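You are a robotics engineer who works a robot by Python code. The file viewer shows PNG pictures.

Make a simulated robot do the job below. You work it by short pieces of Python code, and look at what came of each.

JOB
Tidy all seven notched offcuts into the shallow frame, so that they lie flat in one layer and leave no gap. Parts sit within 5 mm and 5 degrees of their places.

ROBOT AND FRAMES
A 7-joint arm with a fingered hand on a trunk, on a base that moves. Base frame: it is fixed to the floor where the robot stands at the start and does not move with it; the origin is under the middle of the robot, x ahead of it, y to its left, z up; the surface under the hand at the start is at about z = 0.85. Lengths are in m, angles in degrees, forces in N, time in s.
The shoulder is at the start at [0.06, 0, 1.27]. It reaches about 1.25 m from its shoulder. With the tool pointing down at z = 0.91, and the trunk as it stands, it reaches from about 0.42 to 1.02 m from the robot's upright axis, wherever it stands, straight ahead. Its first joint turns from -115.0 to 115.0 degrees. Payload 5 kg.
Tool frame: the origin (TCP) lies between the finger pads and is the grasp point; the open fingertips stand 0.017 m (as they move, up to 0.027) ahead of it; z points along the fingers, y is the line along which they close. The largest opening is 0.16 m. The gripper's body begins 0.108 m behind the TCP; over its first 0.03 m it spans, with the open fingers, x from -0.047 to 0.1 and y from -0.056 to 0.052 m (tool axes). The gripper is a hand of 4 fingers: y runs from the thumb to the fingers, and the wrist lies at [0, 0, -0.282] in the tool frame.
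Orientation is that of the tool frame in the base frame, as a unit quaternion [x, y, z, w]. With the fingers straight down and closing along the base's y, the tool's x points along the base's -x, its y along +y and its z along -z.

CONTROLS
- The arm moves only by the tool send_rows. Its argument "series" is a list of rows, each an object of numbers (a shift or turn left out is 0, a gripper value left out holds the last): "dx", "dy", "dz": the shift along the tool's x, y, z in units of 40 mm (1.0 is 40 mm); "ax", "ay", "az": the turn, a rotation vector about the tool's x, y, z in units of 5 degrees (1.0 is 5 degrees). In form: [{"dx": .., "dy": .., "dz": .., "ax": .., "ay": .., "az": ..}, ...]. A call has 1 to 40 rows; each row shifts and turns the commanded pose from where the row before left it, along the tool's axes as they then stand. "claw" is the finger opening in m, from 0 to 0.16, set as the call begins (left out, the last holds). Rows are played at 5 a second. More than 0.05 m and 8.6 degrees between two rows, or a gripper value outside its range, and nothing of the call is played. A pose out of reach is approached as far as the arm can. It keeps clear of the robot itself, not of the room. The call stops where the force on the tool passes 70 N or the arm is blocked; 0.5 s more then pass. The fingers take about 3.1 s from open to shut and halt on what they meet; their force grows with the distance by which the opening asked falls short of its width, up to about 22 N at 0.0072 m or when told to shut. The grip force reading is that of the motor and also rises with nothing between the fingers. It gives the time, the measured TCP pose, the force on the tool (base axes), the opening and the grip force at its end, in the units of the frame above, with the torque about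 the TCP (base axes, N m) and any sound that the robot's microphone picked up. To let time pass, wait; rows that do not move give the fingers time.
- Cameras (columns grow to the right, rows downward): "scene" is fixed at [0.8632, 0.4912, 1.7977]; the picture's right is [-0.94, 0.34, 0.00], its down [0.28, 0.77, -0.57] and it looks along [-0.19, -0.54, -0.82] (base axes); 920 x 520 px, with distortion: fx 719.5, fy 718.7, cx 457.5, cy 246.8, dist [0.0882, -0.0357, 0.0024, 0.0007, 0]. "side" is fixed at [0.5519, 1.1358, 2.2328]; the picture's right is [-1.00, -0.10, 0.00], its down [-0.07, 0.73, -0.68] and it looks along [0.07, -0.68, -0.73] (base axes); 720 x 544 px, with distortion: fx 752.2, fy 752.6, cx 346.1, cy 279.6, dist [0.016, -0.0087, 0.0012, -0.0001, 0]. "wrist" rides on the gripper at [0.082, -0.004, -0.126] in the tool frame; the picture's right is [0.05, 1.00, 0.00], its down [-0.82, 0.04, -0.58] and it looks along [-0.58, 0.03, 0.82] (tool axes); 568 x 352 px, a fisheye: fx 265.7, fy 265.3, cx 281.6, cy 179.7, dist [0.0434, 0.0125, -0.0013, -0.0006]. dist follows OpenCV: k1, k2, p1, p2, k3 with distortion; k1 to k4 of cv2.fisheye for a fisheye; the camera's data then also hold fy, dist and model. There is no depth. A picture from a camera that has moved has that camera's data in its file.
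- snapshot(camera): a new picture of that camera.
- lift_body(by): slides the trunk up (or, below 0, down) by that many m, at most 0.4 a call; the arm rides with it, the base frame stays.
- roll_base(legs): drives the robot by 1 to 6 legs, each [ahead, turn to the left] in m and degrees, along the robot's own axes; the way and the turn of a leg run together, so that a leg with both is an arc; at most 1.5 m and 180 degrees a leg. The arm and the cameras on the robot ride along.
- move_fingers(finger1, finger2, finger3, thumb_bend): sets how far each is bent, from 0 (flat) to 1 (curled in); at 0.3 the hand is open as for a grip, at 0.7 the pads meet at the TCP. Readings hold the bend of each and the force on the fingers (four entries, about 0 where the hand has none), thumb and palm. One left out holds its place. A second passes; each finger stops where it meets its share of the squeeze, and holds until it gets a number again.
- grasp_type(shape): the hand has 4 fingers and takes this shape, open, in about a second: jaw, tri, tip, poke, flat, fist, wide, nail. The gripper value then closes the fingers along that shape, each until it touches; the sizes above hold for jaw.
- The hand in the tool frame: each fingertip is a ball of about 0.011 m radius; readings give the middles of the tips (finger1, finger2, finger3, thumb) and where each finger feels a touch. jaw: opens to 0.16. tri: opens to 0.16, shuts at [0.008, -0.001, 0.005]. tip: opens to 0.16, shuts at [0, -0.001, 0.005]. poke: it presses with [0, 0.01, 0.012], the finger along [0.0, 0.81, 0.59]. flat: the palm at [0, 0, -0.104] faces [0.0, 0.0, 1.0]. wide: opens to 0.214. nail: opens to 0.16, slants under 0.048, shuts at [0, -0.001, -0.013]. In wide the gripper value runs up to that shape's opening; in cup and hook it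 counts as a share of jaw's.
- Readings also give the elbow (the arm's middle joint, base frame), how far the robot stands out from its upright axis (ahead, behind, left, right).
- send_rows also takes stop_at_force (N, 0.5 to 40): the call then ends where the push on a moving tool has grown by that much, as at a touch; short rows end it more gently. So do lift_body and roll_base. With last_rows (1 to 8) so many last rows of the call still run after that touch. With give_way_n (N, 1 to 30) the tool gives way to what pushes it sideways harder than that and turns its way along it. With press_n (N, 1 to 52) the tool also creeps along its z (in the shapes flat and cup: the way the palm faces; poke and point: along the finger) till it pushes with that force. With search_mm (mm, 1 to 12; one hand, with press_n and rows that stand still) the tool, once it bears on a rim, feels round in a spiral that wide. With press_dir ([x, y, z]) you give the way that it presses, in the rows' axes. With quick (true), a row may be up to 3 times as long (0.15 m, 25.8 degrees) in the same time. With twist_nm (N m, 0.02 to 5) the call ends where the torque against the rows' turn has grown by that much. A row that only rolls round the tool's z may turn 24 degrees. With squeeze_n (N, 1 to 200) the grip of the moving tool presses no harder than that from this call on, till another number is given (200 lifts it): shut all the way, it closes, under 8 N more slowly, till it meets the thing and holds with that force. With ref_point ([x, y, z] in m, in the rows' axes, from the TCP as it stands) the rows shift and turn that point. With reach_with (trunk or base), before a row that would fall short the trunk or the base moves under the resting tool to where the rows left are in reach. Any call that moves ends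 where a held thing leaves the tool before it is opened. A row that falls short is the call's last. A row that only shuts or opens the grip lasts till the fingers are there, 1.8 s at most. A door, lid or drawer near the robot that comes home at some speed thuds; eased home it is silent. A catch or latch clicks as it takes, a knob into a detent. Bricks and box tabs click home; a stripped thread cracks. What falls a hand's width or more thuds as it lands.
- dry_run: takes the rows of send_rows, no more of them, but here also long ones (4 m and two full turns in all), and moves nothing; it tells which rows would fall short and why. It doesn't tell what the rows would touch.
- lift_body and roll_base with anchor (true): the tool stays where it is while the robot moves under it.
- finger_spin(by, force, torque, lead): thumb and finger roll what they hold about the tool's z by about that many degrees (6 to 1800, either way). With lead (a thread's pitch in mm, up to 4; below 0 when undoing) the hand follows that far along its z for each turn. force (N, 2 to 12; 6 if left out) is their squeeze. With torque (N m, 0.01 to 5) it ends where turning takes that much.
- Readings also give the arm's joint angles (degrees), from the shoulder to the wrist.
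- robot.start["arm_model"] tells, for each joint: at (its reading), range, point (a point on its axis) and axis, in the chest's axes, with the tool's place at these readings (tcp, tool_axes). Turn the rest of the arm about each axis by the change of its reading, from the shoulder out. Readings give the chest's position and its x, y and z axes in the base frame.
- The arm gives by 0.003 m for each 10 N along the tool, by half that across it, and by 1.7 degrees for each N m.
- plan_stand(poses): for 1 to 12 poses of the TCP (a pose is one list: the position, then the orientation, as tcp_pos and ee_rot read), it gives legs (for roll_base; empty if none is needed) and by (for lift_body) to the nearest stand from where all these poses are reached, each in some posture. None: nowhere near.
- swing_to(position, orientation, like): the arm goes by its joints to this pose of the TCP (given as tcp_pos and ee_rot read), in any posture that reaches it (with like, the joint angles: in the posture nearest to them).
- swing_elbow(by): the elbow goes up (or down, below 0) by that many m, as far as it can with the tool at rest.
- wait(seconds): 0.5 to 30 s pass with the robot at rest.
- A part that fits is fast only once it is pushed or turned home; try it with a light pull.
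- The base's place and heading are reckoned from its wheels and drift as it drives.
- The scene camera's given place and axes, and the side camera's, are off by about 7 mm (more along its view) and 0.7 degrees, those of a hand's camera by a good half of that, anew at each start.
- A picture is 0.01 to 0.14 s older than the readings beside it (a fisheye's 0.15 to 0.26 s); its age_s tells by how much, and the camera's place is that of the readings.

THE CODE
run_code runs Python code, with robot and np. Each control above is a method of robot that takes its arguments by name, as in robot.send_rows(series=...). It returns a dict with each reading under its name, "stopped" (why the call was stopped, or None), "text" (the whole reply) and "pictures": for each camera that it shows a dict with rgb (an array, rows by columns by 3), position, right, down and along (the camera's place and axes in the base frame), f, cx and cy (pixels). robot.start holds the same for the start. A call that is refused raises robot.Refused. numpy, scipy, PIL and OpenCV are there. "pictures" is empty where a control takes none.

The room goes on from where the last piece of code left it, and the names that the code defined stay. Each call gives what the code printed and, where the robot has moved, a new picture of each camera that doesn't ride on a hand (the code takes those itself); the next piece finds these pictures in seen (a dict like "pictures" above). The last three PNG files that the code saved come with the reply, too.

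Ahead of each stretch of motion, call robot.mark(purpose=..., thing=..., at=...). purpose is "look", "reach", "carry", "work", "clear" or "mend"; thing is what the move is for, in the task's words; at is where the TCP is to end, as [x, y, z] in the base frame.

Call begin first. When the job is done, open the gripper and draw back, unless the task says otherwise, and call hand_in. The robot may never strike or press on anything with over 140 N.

Request:
begin()

```text
The code runs in /workdir/runs/start0.
time: 0.0
tcp_pos: [0.6162, 0.0786, 1.1296]
ee_rot: [0.0, 1.0, 0.0, 0.0]
ft_force: [-0.3, 0.2, 1.0]
ft_torque: [0.0, 0.0, -0.01]
grip_width: 0.1599
grip_force: 0.1
shape: jaw
bend: [0.3, 0.3, 0.3, 0.3]
finger forces: [0.0, 0.0, 0.0, 0.0, 0.0, 0.0]
fingertips: [[0.0298, 0.0905, 0.0073], [0.0002, 0.0907, 0.0073], [-0.0293, 0.0894, 0.007], [0.0002, -0.0923, 0.004]]
joint angles: [11.2, 22.1, 22.7, 116.6, -12.1, 43.6, -71.2]
elbow: [0.2857, -0.0239, 1.716]
trunk travel left (down, up): [-0.625, 0.365]
robot x, y, heading: [0.0016, 0.0017, 0.1]
stands out: [0.681, 0.31, 0.35, 0.35]
chest position: [-0.0006, 0.0006, 1.271]
chest axes: [[1.0, 0.0, -0.0001], [0.0, 1.0, -0.0001], [0.0001, 0.0001, 1.0]]
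at 0 s; pictures: scene, side
```

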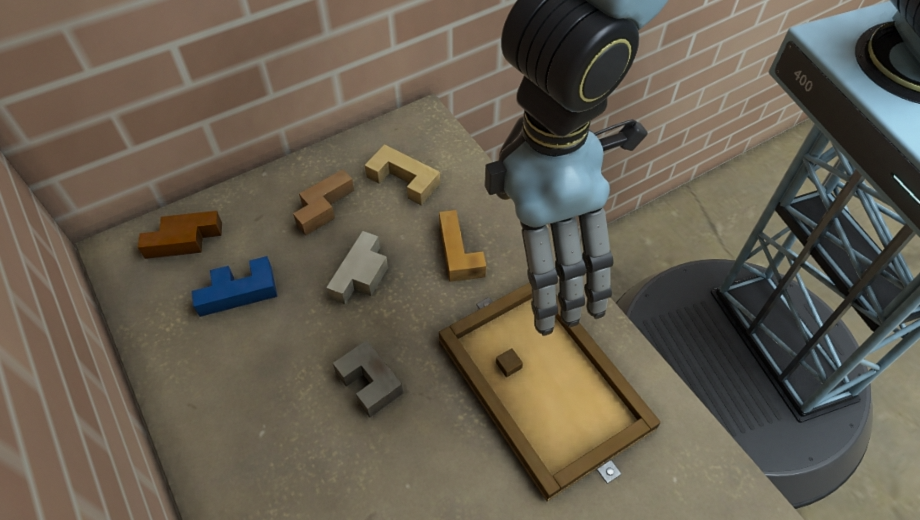

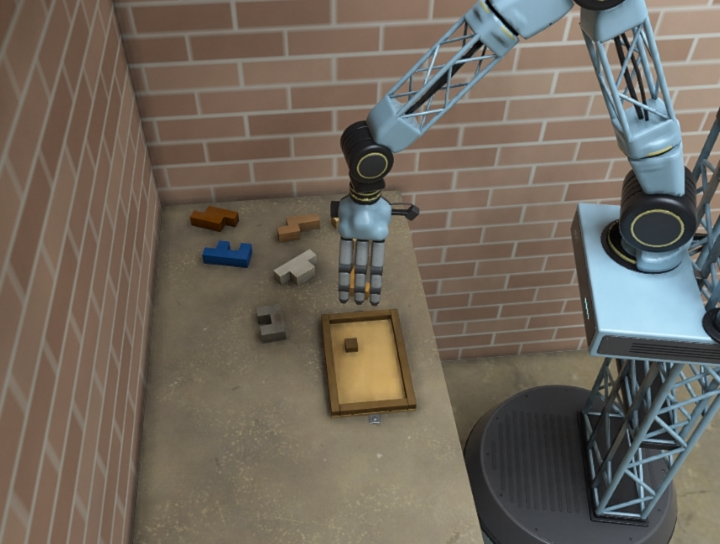

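```python
import numpy as np, cv2, os
from PIL import Image
print(os.getcwd())
print(robot.start.keys())
print(robot.start['text'])
print(robot.start['arm_model'])
P={}
for c in ['scene','side','wrist']:
    r=robot.snapshot(camera=c)
    p=r['pictures'][c]
    P[c]=p
    print(c,{k:v for k,v in p.items() if k!='rgb'})
Image.fromarray(P['wrist']['rgb']).resize((1136,704),Image.LANCZOS).save('w0.png')
Image.fromarray(P['scene']['rgb'][120:340,120:520]).resize((1600,880),Image.LANCZOS).save('s0.png')
Image.fromarray(P['scene']['rgb'][260:520,300:700]).resize((1600,1040),Image.LANCZOS).save('s1.png')
```

```text
/workdir/runs/start0
dict_keys(['stopped', 'text', 'time', 'tcp_pos', 'ee_rot', 'ft_force', 'ft_torque', 'grip_width', 'grip_force', 'shape', 'bend', 'finger forces', 'fingertips', 'joint angles', 'elbow', 'trunk travel left (down, up)', 'robot x, y, heading', 'stands out', 'chest position', 'chest axes', 'pictures', 'arm_model'])
time: 0.0
tcp_pos: [0.6162, 0.0786, 1.1296]
ee_rot: [0.0, 1.0, 0.0, 0.0]
ft_force: [-0.3, 0.2, 1.0]
ft_torque: [0.0, 0.0, -0.01]
grip_width: 0.1599
grip_force: 0.1
shape: jaw
bend: [0.3, 0.3, 0.3, 0.3]
finger forces: [0.0, 0.0, 0.0, 0.0, 0.0, 0.0]
fingertips: [[0.0298, 0.0905, 0.0073], [0.0002, 0.0907, 0.0073], [-0.0293, 0.0894, 0.007], [0.0002, -0.0923, 0.004]]
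joint angles: [11.2, 22.1, 22.7, 116.6, -12.1, 43.6, -71.2]
elbow: [0.2857, -0.0239, 1.716]
trunk travel left (down, up): [-0.625, 0.365]
robot x, y, heading: [0.0016, 0.0017, 0.1]
stands out: [0.681, 0.31, 0.35, 0.35]
chest position: [-0.0006, 0.0006, 1.271]
chest axes: [[1.0, 0.0, -0.0001], [0.0, 1.0, -0.0001], [0.0001, 0.0001, 1.0]]
{'at': [11.24, 22.08, 22.69, 116.57, -12.13, 43.56, -71.22], 'range': [[-112.0, 112.0], [-18.0, 155.0], [-147.0, 147.0], [2.0, 147.0], [-164.0, 164.0], [-115.0, 115.0], [-172.0, 172.0]], 'point': [[0.0599, -0.0001, -0.0999], [0.0599, -0.0001, 0.0001], [0.1151, -0.0111, 0.1389], [0.2834, -0.0276, 0.4477], [0.4115, 0.0064, 0.37], [0.6159, 0.076, 0.1429], [0.6159, 0.076, 0.0729]], 'axis': [[0.0001, 0.0001, -1.0], [0.195, 0.9808, 0.0001], [0.3686, -0.0734, 0.9267], [-0.1707, 0.9746, 0.145], [0.6524, 0.2221, -0.7246], [-0.322, 0.9467, 0.0002], [0.0, 0.0002, -1.0]], 'slides': [False, False, False, False, False, False, False], 'tcp': [0.6159, 0.0761, -0.1388], 'tool_axes': [[-1.0, 0.0, 0.0], [0.0, 1.0, 0.0002], [0.0, 0.0002, -1.0]]}
scene {'position': array([0.8632, 0.4912, 1.7977]), 'right': array([-0.9403,  0.3405,  0.    ]), 'down': array([ 0.2791,  0.7709, -0.5725]), 'along': array([-0.1949, -0.5383, -0.8199]), 'f': 719.5, 'cx': 457.5, 'cy': 246.8, 'fy': 718.7, 'dist': array([ 0.0882, -0.0357,  0.0024,  0.0007,  0.    ]), 'model': 'radial', 'age_s': 0.114}
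side {'position': array([0.5519, 1.1358, 2.2328]), 'right': array([-0.9952, -0.0976,  0.    ]), 'down': array([-0.0712,  0.7257, -0.6844]), 'along': array([ 0.0668, -0.6811, -0.7291]), 'f': 752.2, 'cx': 346.1, 'cy': 279.6, 'fy': 752.6, 'dist': array([ 0.016 , -0.0087,  0.0012, -0.0001,  0.    ]), 'model': 'radial', 'age_s': 0.138}
wrist {'position': array([0.5329, 0.0738, 1.256 ]), 'right': array([-5.150e-02,  9.987e-01,  3.000e-04]), 'down': array([0.8159, 0.0419, 0.5766]), 'along': array([ 0.5759,  0.0299, -0.817 ]), 'f': 265.7, 'cx': 281.6, 'cy': 179.7, 'fy': 265.3, 'dist': array([ 0.0434,  0.0125, -0.0013, -0.0006]), 'model': 'fisheye', 'age_s': 0.19}
at 0 s; pictures: w0.png, s0.png, s1.png
```

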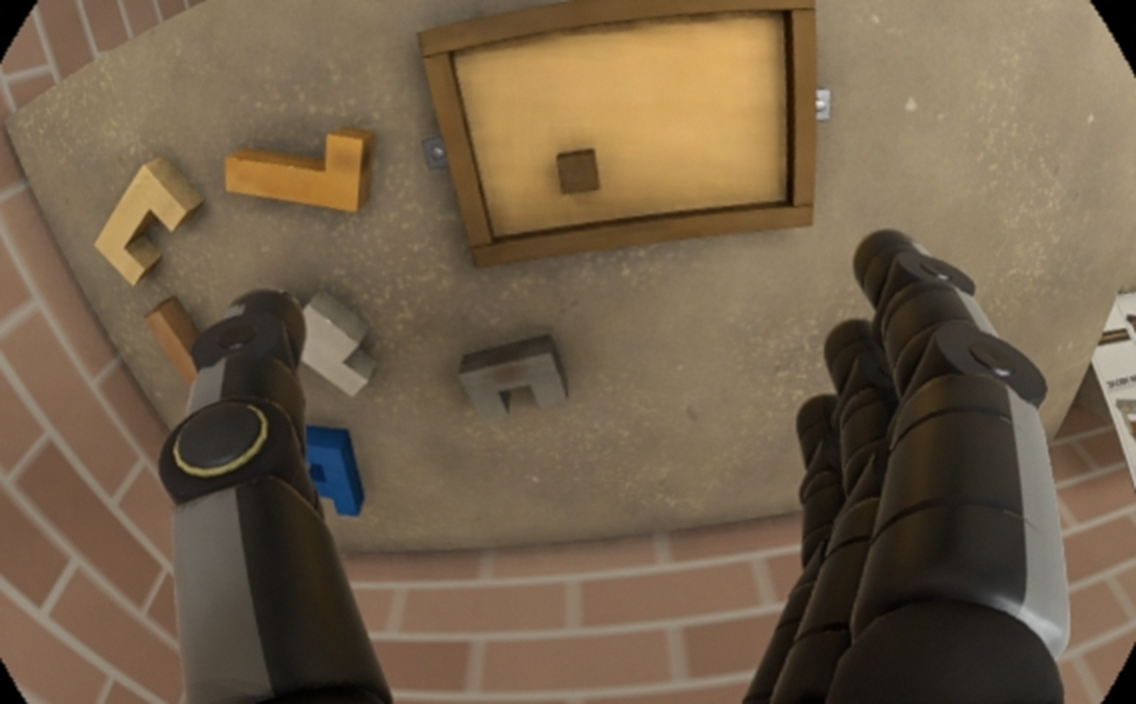

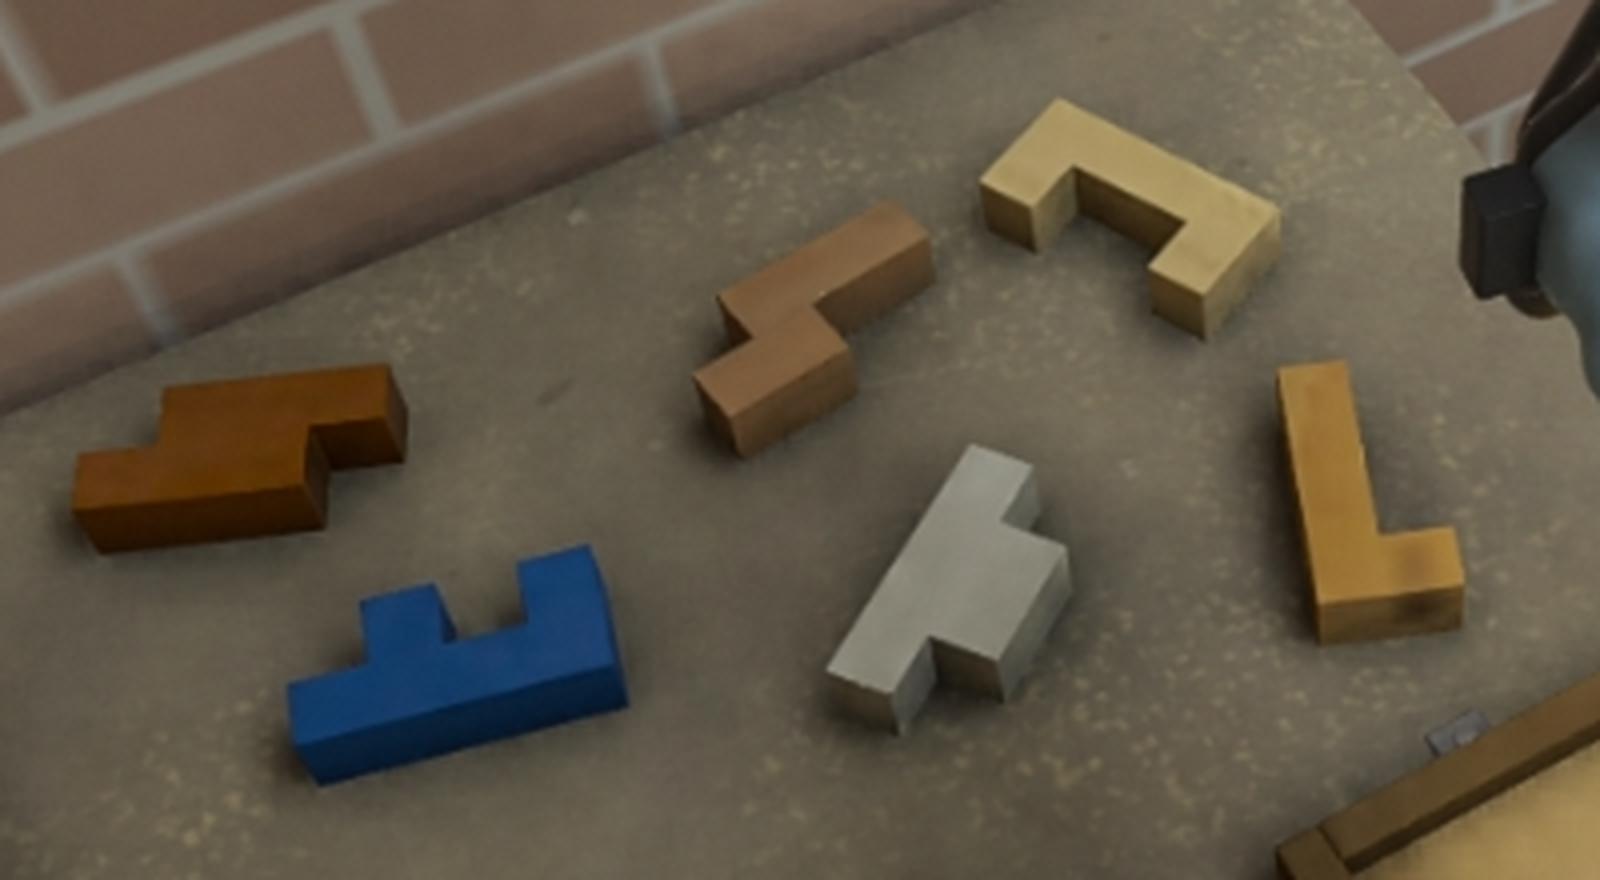

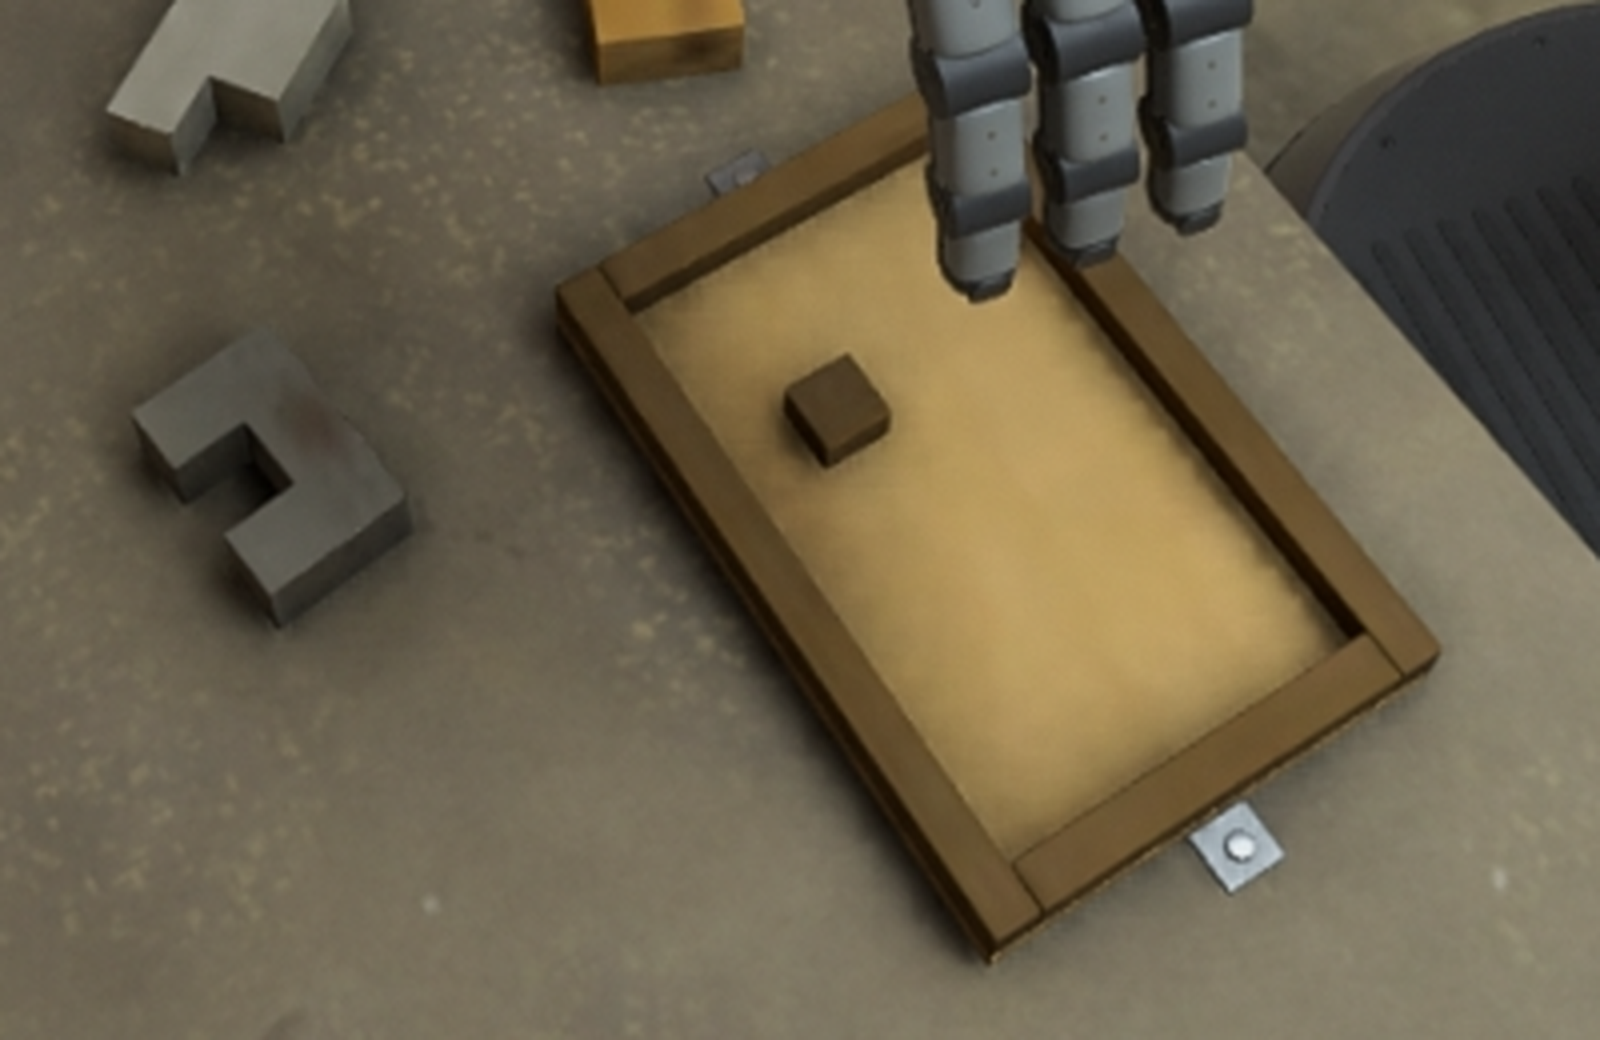

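```python
import pickle
from scipy.spatial.transform import Rotation as Rot
from scipy.optimize import least_squares
def camR(p):
    R=np.array([p['right'],p['down'],p['along']],float)
    u,s,vt=np.linalg.svd(R); return u@vt
def proj(p,X,corr=None):
    X=np.asarray(X,float); sh=X.shape[:-1]; X=X.reshape(-1,3)
    R=camR(p); C=np.array(p['position'],float)
    Y=(X-C)@R.T
    if corr is not None:
        Y=(Y-corr[3:6])@Rot.from_rotvec(corr[:3]).as_matrix().T
    d=p['dist']
    if p['model']=='fisheye':
        r=np.hypot(Y[:,0],Y[:,1]); th=np.arctan2(r,Y[:,2])
        td=th*(1+d[0]*th**2+d[1]*th**4+d[2]*th**6+d[3]*th**8)
        x=Y[:,0]/np.maximum(r,1e-12)*td; y=Y[:,1]/np.maximum(r,1e-12)*td
    else:
        a=Y[:,0]/Y[:,2]; b=Y[:,1]/Y[:,2]; r2=a*a+b*b
        k=1+d[0]*r2+d[1]*r2**2+d[4]*r2**3
        x=a*k+2*d[2]*a*b+d[3]*(r2+2*a*a); y=b*k+d[2]*(r2+2*b*b)+2*d[3]*a*b
    return np.stack([p['f']*x+p['cx'],p['fy']*y+p['cy']],-1).reshape(sh+(2,))
def ray(p,uv,corr=None):
    uv=np.asarray(uv,float).reshape(-1,1,2)
    K=np.array([[p['f'],0,p['cx']],[0,p['fy'],p['cy']],[0,0,1]])
    if p['model']=='fisheye':
        q=cv2.fisheye.undistortPoints(uv,K,np.array(p['dist'],float)).reshape(-1,2)
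    else:
        q=cv2.undistortPoints(uv,K,np.array(p['dist'],float)).reshape(-1,2)
    D=np.c_[q,np.ones(len(q))]; R=camR(p); C=np.array(p['position'],float)
    if corr is not None:
        D=D@Rot.from_rotvec(corr[:3]).as_matrix(); C=C+corr[3:6]@R
    D=D@R
    return C,D/np.linalg.norm(D,axis=1,keepdims=True)
def onz(p,uv,z,corr=None):
    C,D=ray(p,uv,corr); t=(z-C[2])/D[:,2]; return C+D*t[:,None]
def ortho(p,z,x0,x1,y0,y1,res=0.0005,corr=None):
    # picture: up = +x, left = +y
    xs=np.arange(x1,x0,-res); ys=np.arange(y1,y0,-res)
    Xg,Yg=np.meshgrid(xs,ys,indexing='ij')
    uv=proj(p,np.stack([Xg,Yg,np.full_like(Xg,z)],-1),corr).astype(np.float32)
    return cv2.remap(p['rgb'],uv[...,0],uv[...,1],cv2.INTER_CUBIC)
P0=dict(P)
pickle.dump(P0,open('P0.pkl','wb'))
for c in P:
    im=ortho(P[c],0.875,0.40,1.15,-0.5,0.3,0.0007)
    Image.fromarray(im).save(f'o_{c}.png')
```

```text
at 0 s; pictures: o_scene.png, o_side.png, o_wrist.png
```

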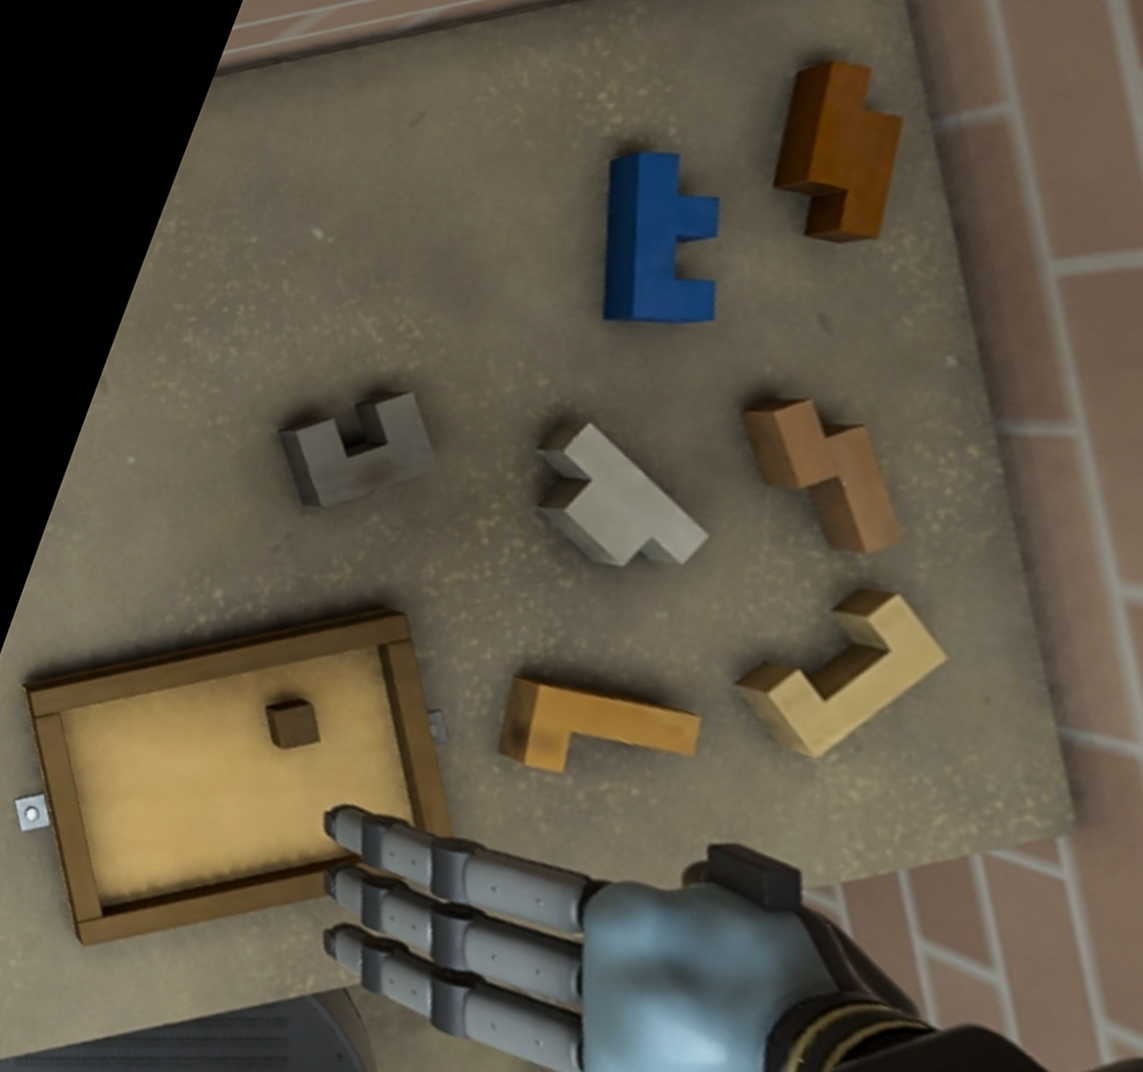

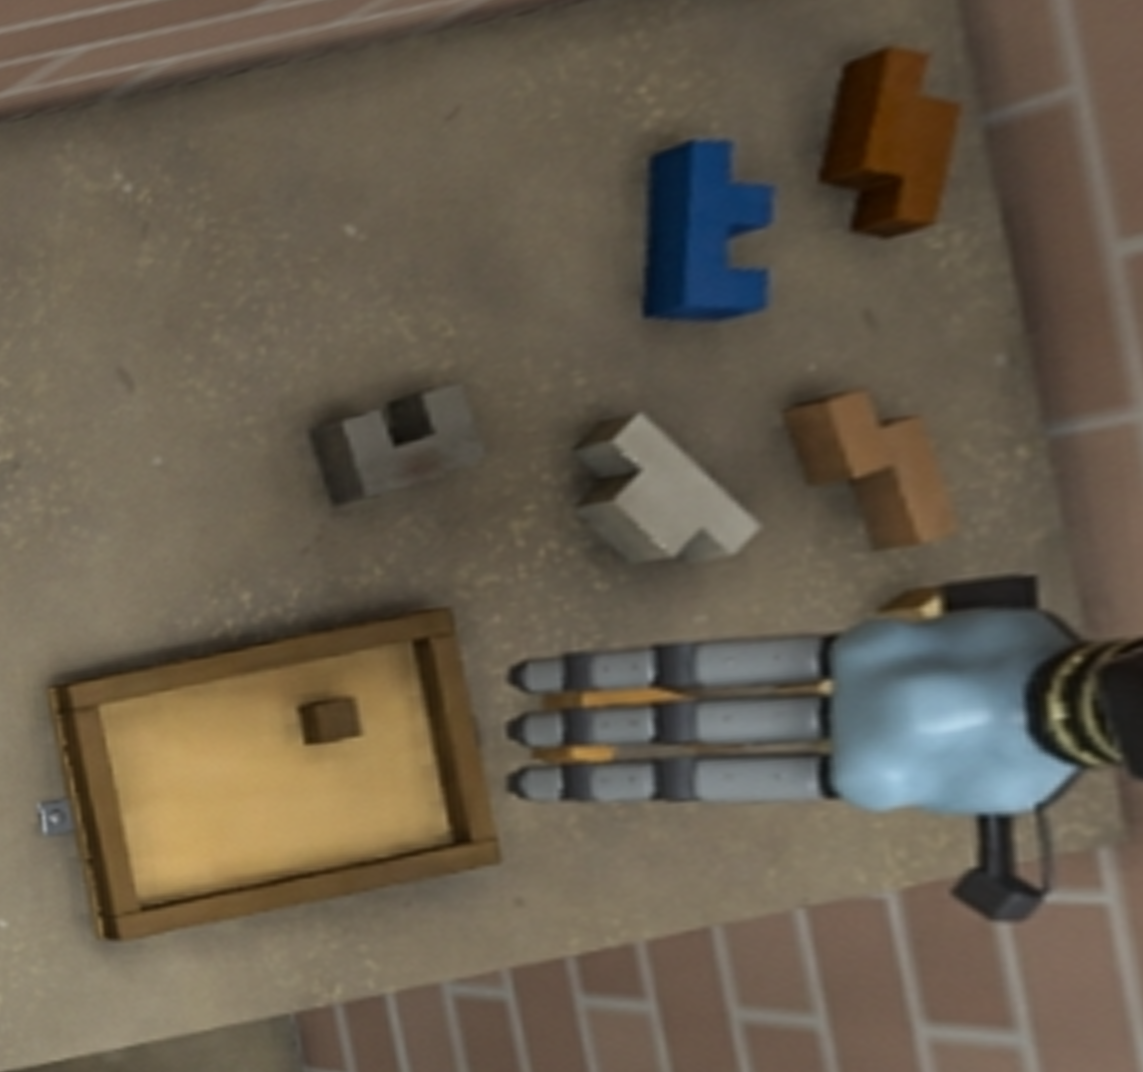

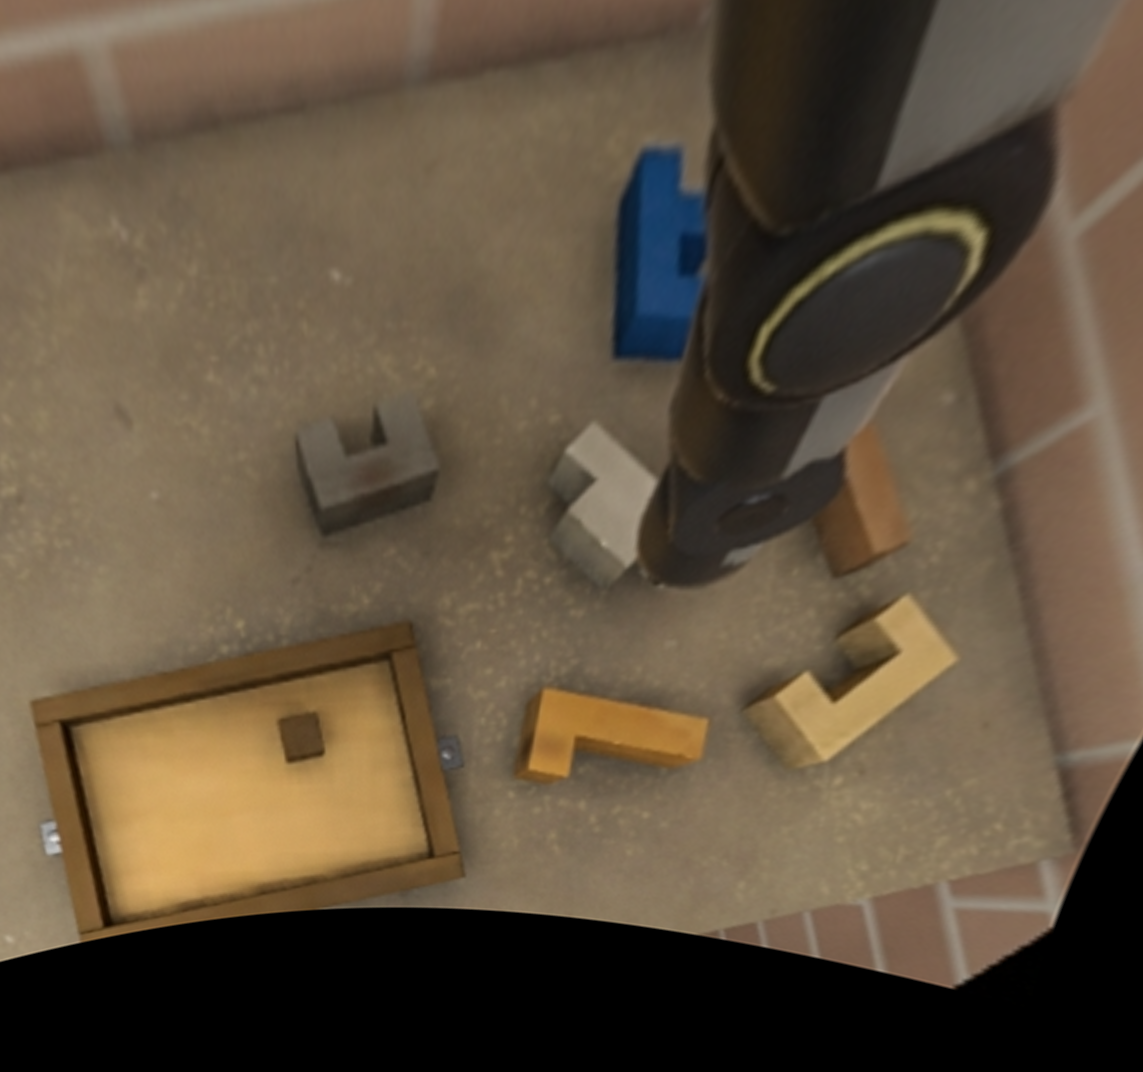

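```python
SH={'blue':[(0,0),(0,1),(0,2),(0,3),(1,0),(1,2)],
'brown':[(0,1),(0,2),(0,3),(1,0),(1,1),(1,2)],
'tan':[(0,2),(0,3),(1,0),(1,1),(1,2)],
'yellow':[(0,0),(1,0),(2,0),(3,0),(0,1),(3,1)],
'orange':[(0,1),(1,1),(2,1),(3,1),(0,0)],
'light':[(0,1),(1,1),(2,1),(3,1),(1,0),(2,0)],
'dark':[(0,0),(1,0),(2,0),(0,1),(2,1)]}
def variants(c,flip):
    out={}
    for f in ([0,1] if flip else [0]):
        for k in range(4):
            q=[(-a if f else a,b) for a,b in c]
            for _ in range(k): q=[(-b,a) for a,b in q]
            m=min(q); key=tuple(sorted((a-m[0],b-m[1]) for a,b in q))
            out.setdefault(key,(f,k))
    return out
def solve(block,flip,W=8,H=5):
    V={n:variants(c,flip) for n,c in SH.items()}
    sols=[]
    def rec(free,left,cur):
        if not left: sols.append(dict(cur)); return
        c=min(free)
        for n in left:
            for key,fk in V[n].items():
                cells={(c[0]+a,c[1]+b) for a,b in key}
                if cells<=free:
                    cur[n]=(fk,cells); rec(free-cells,left-{n},cur); del cur[n]
    rec({(a,b) for a in range(W) for b in range(H)}-{block},set(SH),{})
    return sols
def show(s):
    L={'blue':'B','brown':'R','tan':'N','yellow':'C','orange':'L','light':'T','dark':'U'}
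    for b in range(4,-1,-1):
        print(' '.join(next((L[n] for n in s if (a,b) in s[n][1]),'#') for a in range(8)))
    print({n:s[n][0] for n in s})
for flip in (0,1):
    S=solve((5,3),flip); print('flip',flip,len(S))
    for s in S[:6]: show(s)
```

```text
flip 0 0
flip 1 1
T R R R L L L L
T T R R R # N L
T T C C C C N N
T B C B U C U N
B B B B U U U N
{'blue': (0, 1), 'light': (0, 1), 'brown': (1, 1), 'yellow': (0, 2), 'dark': (0, 0), 'orange': (1, 0), 'tan': (0, 0)}
at 0 s; pictures: none, as the robot has not moved
```

```python
for a in range(8):
    for b in range(5):
        S0=solve((a,b),0); S1=solve((a,b),1)
        if S0 or S1: print((a,b),len(S0),len(S1))
Image.fromarray(P['side']['rgb'][190:350,170:350]).resize((1440,1280),Image.LANCZOS).save('a.png')
Image.fromarray(P['side']['rgb'][295:435,300:440]).resize((1120,1120),Image.LANCZOS).save('b.png')
Image.fromarray(P['wrist']['rgb'][0:220,30:430]).resize((1600,880),Image.LANCZOS).save('c.png')
```

```text
(0, 0) 4 21
(0, 1) 0 3
(0, 3) 1 3
(0, 4) 2 21
(1, 0) 2 3
(1, 1) 0 3
(1, 3) 0 3
(1, 4) 0 3
(2, 1) 0 1
(2, 3) 0 1
(3, 0) 0 1
(3, 1) 0 2
(3, 3) 0 2
(3, 4) 0 1
(4, 0) 0 1
(4, 1) 0 2
(4, 3) 0 2
(4, 4) 0 1
(5, 1) 0 1
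(5, 3) 0 1
(6, 0) 0 3
(6, 1) 0 3
(6, 3) 0 3
(6, 4) 2 3
(7, 0) 2 21
(7, 1) 1 3
(7, 3) 0 3
(7, 4) 4 21
at 0 s; pictures: a.png, b.png, c.png
```

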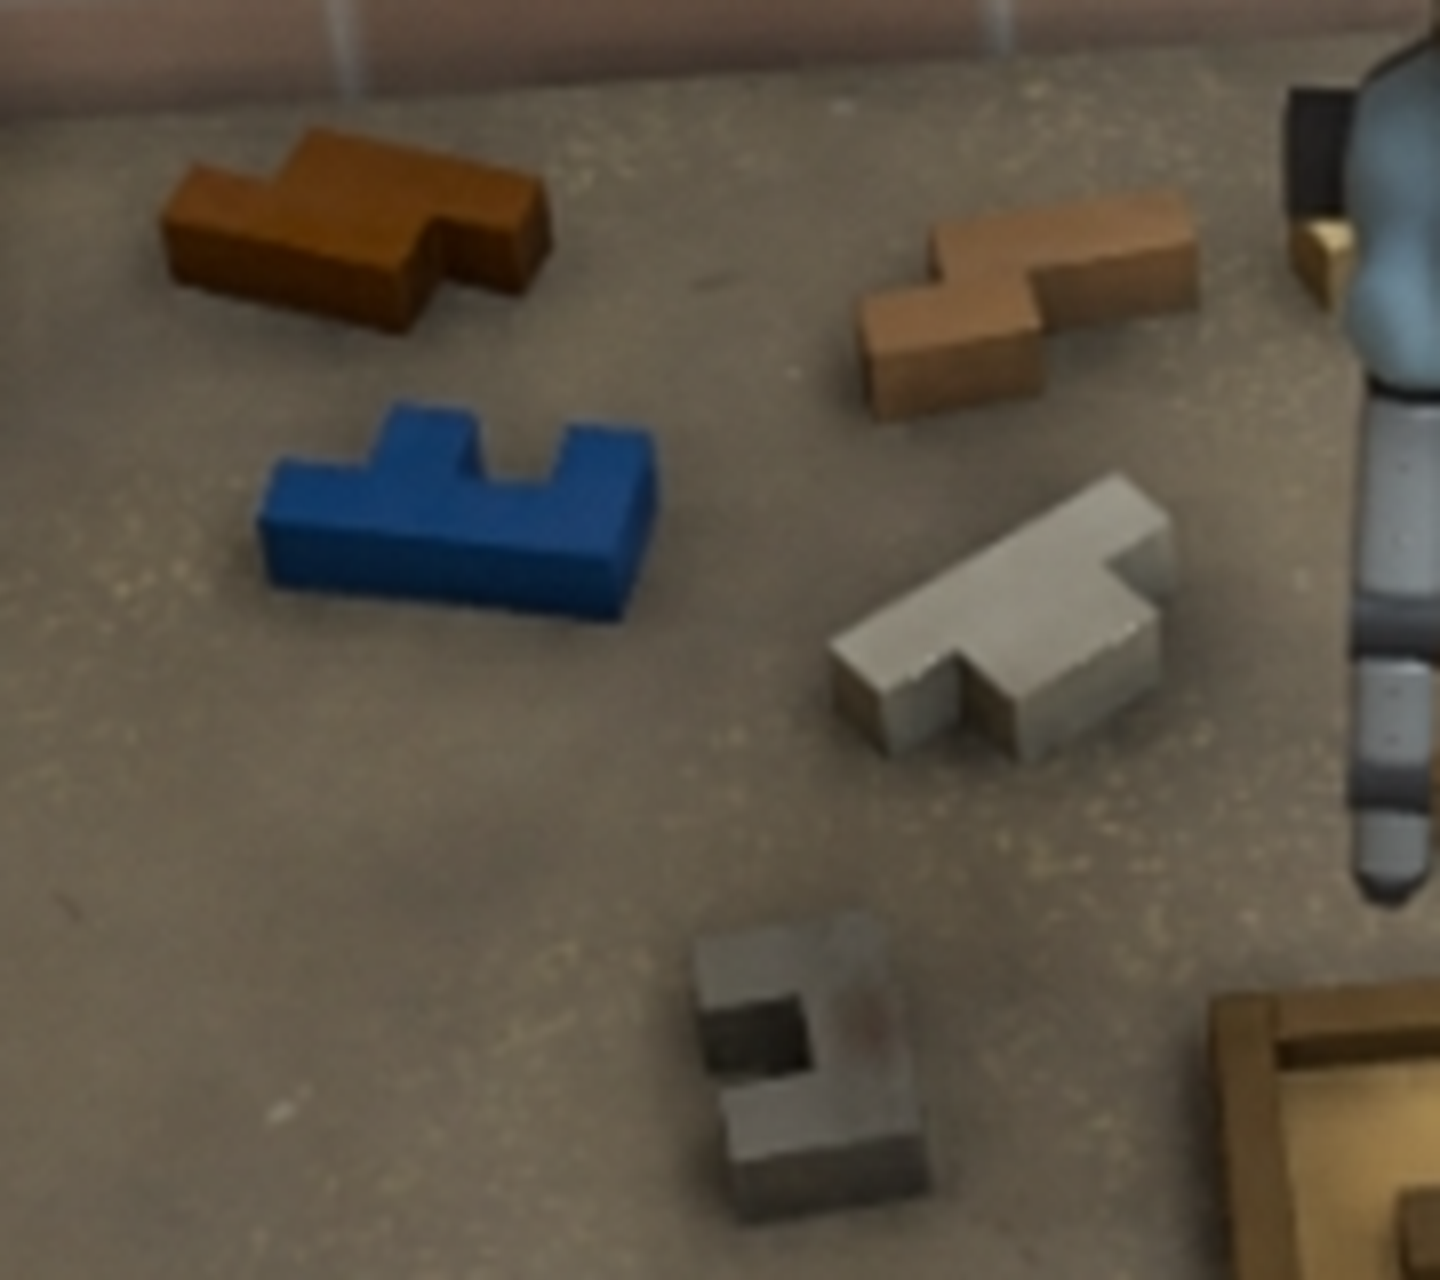

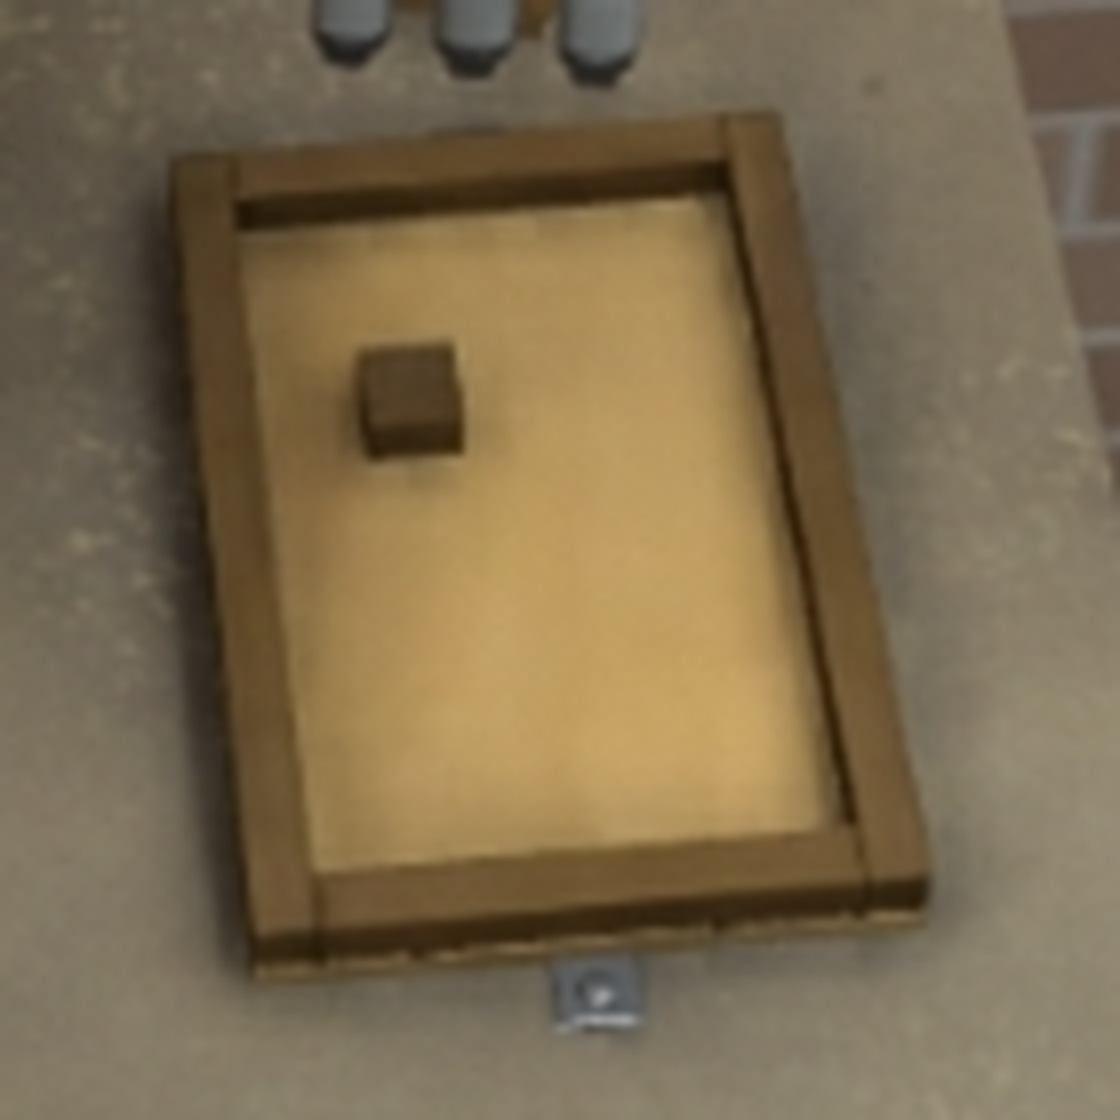

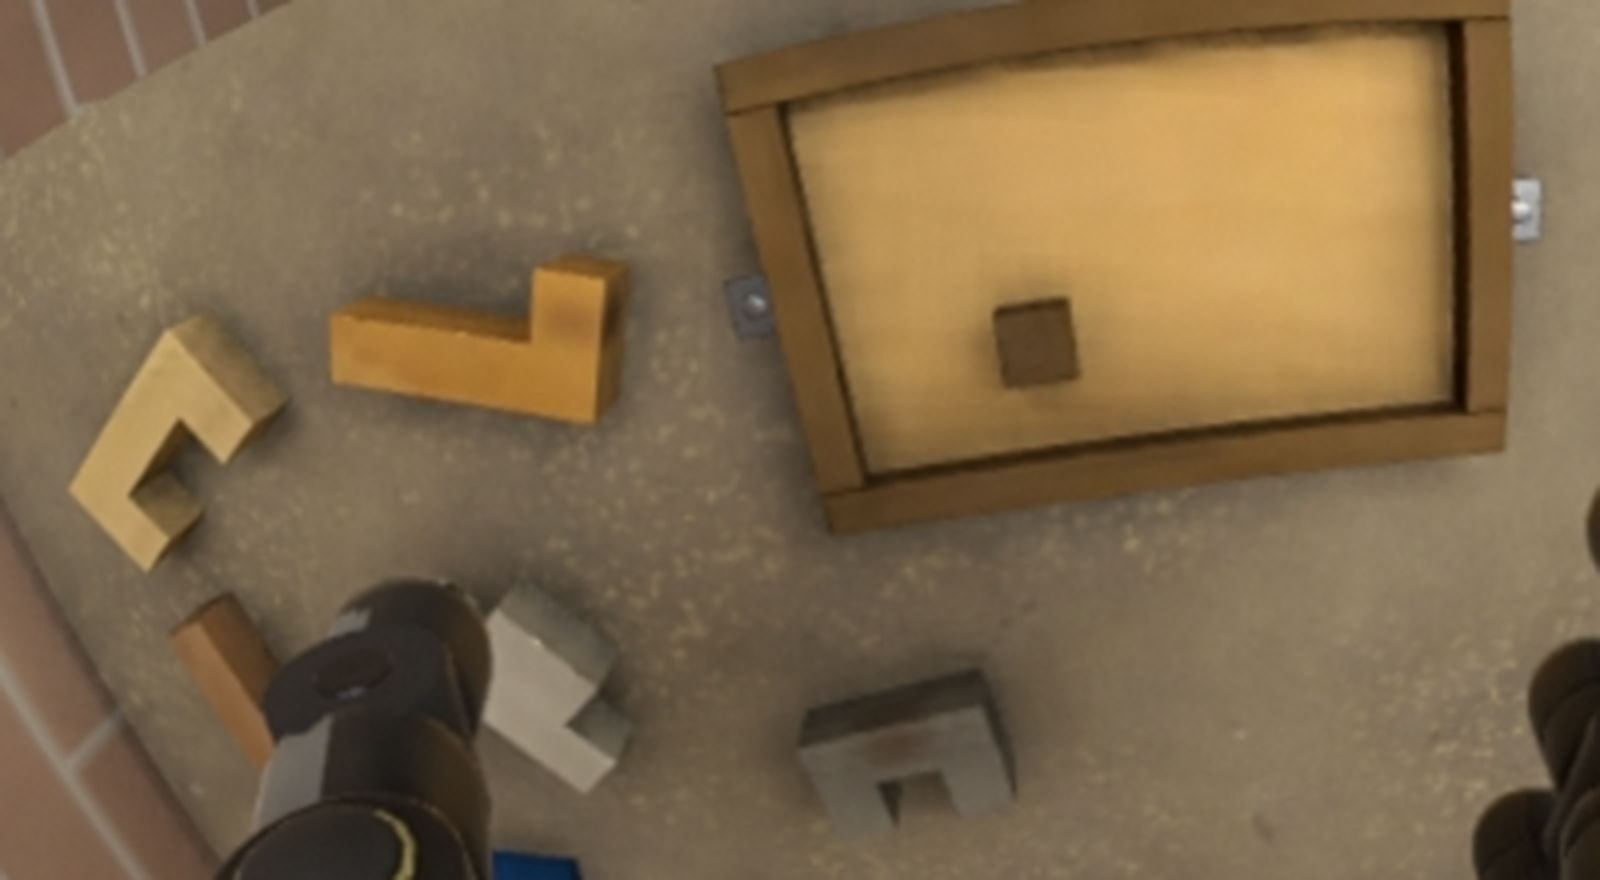

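```python
lib = r'''
import numpy as np, cv2
from scipy.spatial.transform import Rotation as Rot
from scipy.optimize import least_squares
from scipy.ndimage import map_coordinates, gaussian_filter
def outline(cells):
    S=set(cells); E={}
    for a,b in S:
        if (a,b-1) not in S: E[(a,b)]=(a+1,b)
        if (a+1,b) not in S: E[(a+1,b)]=(a+1,b+1)
        if (a,b+1) not in S: E[(a+1,b+1)]=(a,b+1)
        if (a-1,b) not in S: E[(a,b+1)]=(a,b)
    s=min(E); L=[s]
    while E[L[-1]]!=s: L.append(E[L[-1]])
    L=np.array(L,float); V=[];N=[]
    for i in range(len(L)):
        d0=L[i]-L[i-1]; d1=L[(i+1)%len(L)]-L[i]
        if not np.allclose(d0,d1):
            V.append(L[i]); N.append(np.array([-d0[1],d0[0]])+np.array([-d1[1],d1[0]]))
    return np.array(V),np.array(N)   # vertices (cells), inward shift per unit inset
def Rz(a): 
    c,s=np.cos(a),np.sin(a); return np.array([[c,-s,0],[s,c,0],[0,0,1.]])
'''
exec(lib)
OUT={n:outline(c) for n,c in SH.items()}
CEN={n:np.array([ (max(a for a,b in c)+1)/2,(max(b for a,b in c)+1)/2]) for n,c in SH.items()}
def o2px(c,uv): 
    return proj(P0[c],np.array([1.15-uv[1]*0.0007,0.3-uv[0]*0.0007,0.875]))
man={
'blue':{'scene':{(0,4):(639,153),(1,4):(679,154),(0,0):(634,320),(2,0):(714,320),(2,3):(719,198)},'side':{(0,4):(693,141),(1,4):(731,142),(0,0):(686,309),(2,0):(766,309)},'wrist':{(0,4):(644,149),(1,4):(683,148)}},
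'dark':{'scene':{(0,2):(298,431),(3,2):(414,393),(3,0):(437,468),(0,0):(321,506)},'side':{(0,2):(343,420),(3,2):(464,384),(3,0):(486,459),(0,0):(365,497)},'wrist':{(0,2):(297,432),(3,2):(417,394),(3,0):(439,469),(0,0):(319,506)}},
'light':{'scene':{(0,2):(589,423),(4,2):(708,537),(4,1):(682,564),(3,0):(622,565),(1,0):(565,508)},'side':{(0,2):(640,413),(4,2):(761,525),(4,1):(736,553)},'wrist':{(0,2):(596,422)}},
'yellow':{'scene':{(4,2):(897,593),(4,0):(947,657),(0,0):(816,756),(0,2):(768,690)},'wrist':{(4,2):(908,595),(4,0):(958,659),(0,0):(826,759),(0,2):(778,694)}},
'orange':{'scene':{(0,2):(541,684),(4,2):(701,716),(4,1):(695,755),(1,0):(561,771),(0,0):(525,763)},'wrist':{(0,2):(547,688),(4,2):(708,718),(4,1):(702,757),(1,0):(570,775),(0,0):(531,768)}},
'tan':{'scene':{(0,4):(772,412),(1,4):(810,400),(2,3):(863,425),(2,0):(902,539),(1,0):(866,553),(0,2):(798,488)},'side':{(0,4):(828,402),(1,4):(866,391),(2,3):(919,416),(2,0):(957,530),(1,0):(921,542)},'wrist':{(2,0):(909,543),(1,0):(872,557)}},
'brown':{'scene':{(0,4):(835,62),(1,4):(870,68),(2,3):(902,118),(2,0):(878,238),(1,0):(840,231),(0,1):(810,182)},'side':{(0,4):(892,47),(1,4):(927,54),(2,3):(960,103),(2,0):(935,222),(1,0):(897,215),(0,1):(866,168)}}}
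manb={'blue':{'scene':{(0,0):(604,319)},'side':{(0,0):(644,317)},'wrist':{(0,0):(614,358)}},'brown':{'scene':{(0,1):(774,187)},'side':{(0,1):(820,180)}},'tan':{'wrist':{(1,0):(836,576)}},'dark':{'wrist':{(0,0):(324,533)},'side':{(0,0):(334,506)}}}
manf={'scene':{(-1,1):(30,689),(1,1):(405,614),(-1,-1):(83,943)},'side':{(-1,1):(66,688),(1,1):(452,610),(-1,-1):(119,938),(1,-1):(499,860)},'wrist':{(-1,1):(32,703),(1,1):(413,624),(1,-1):(464,875)}}
names=list(SH); cams=['scene','side','wrist']
def vloc(n,v,c,g):
    V,N=OUT[n]; i=np.argmin(np.abs(V-np.array(v)).sum(1)); assert np.abs(V[i]-v).sum()<1e-6,(n,v)
    return (V[i]-CEN[n])*c+N[i]*g
def res(x):
    c,g,h,zt,fx,fy,fa,fw,fh=x[:9]; r=[]
    cor={k:x[9+6*i:15+6*i] for i,k in enumerate(cams)}
    for i,n in enumerate(names):
        px,py,a=x[27+3*i:30+3*i]
        for M,z in ((man,zt+h),(manb,zt)):
            for k,d in M.get(n,{}).items():
                for v,uv in d.items():
                    X=Rz(a)@np.r_[vloc(n,v,c,g),0]+[px,py,z]
                    r+=list((proj(P0[k],X,cor[k])-o2px(k,uv))/0.6)
    for k,d in manf.items():
        for v,uv in d.items():
            X=Rz(fa)@np.array([v[0]*(4*c+fw),v[1]*(2.5*c+fw),0])+[fx,fy,zt+fh]
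            r+=list((proj(P0[k],X,cor[k])-o2px(k,uv))/0.6)
    for k in cams:
        s=0.55 if k=='wrist' else 1
        r+=list(cor[k][:3]/(s*0.008))+list(cor[k][3:]/(s*0.005))
    r.append((zt-0.85)/0.005)
    return np.array(r)
x0=[0.029,0.0007,0.03,0.85,0.6,0.13,np.radians(-78),0.02,0.02]+[0]*18
for n in names:
    d=man[n]['scene']; A=np.array([vloc(n,v,0.029,0) for v in d]); B=np.array([[1.15-u[1]*0.0007,0.3-u[0]*0.0007] for u in d.values()])
    a=np.angle((((B-B.mean(0))@[1,1j])*np.conj((A-A.mean(0))@[1,1j])).sum())
    t=B.mean(0)-Rz(a)[:2,:2]@A.mean(0); x0+=[t[0],t[1],a]
s=least_squares(res,x0,x_scale=0.01); xm=s.x
print(np.sqrt(np.mean(s.fun**2)),np.abs(s.fun).max()); np.set_printoptions(precision=4,suppress=True,linewidth=150)
print(xm[:9]); print(xm[9:27].reshape(3,6)); 
for i,n in enumerate(names): print(n,xm[27+3*i:29+3*i],np.degrees(xm[29+3*i]))
```

```text
0.6529576619439302 1.949332149833462
[ 0.0292  0.0015  0.0296  0.8532  0.5988  0.1235 -1.3657  0.017   0.0227]
[[-0.0044 -0.001   0.0041  0.0023 -0.0023  0.0029]
 [ 0.0107 -0.0036  0.0055  0.0002 -0.0004 -0.0029]
 [-0.0001  0.0046  0.0007  0.0002  0.0002  0.0018]]
blue [ 0.9774 -0.1735] -91.8952633370728
brown [ 1.0385 -0.2977] -101.40057648451783
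tan [ 0.8114 -0.2864] -70.64335127473929
yellow [ 0.6739 -0.3012] -52.97568144059252
orange [ 0.628  -0.1312] -100.90748038039644
light [ 0.7889 -0.1361] -133.74638427716627
dark [0.8292 0.0409] -72.36621246334288
at 0 s; pictures: none, as the robot has not moved
```

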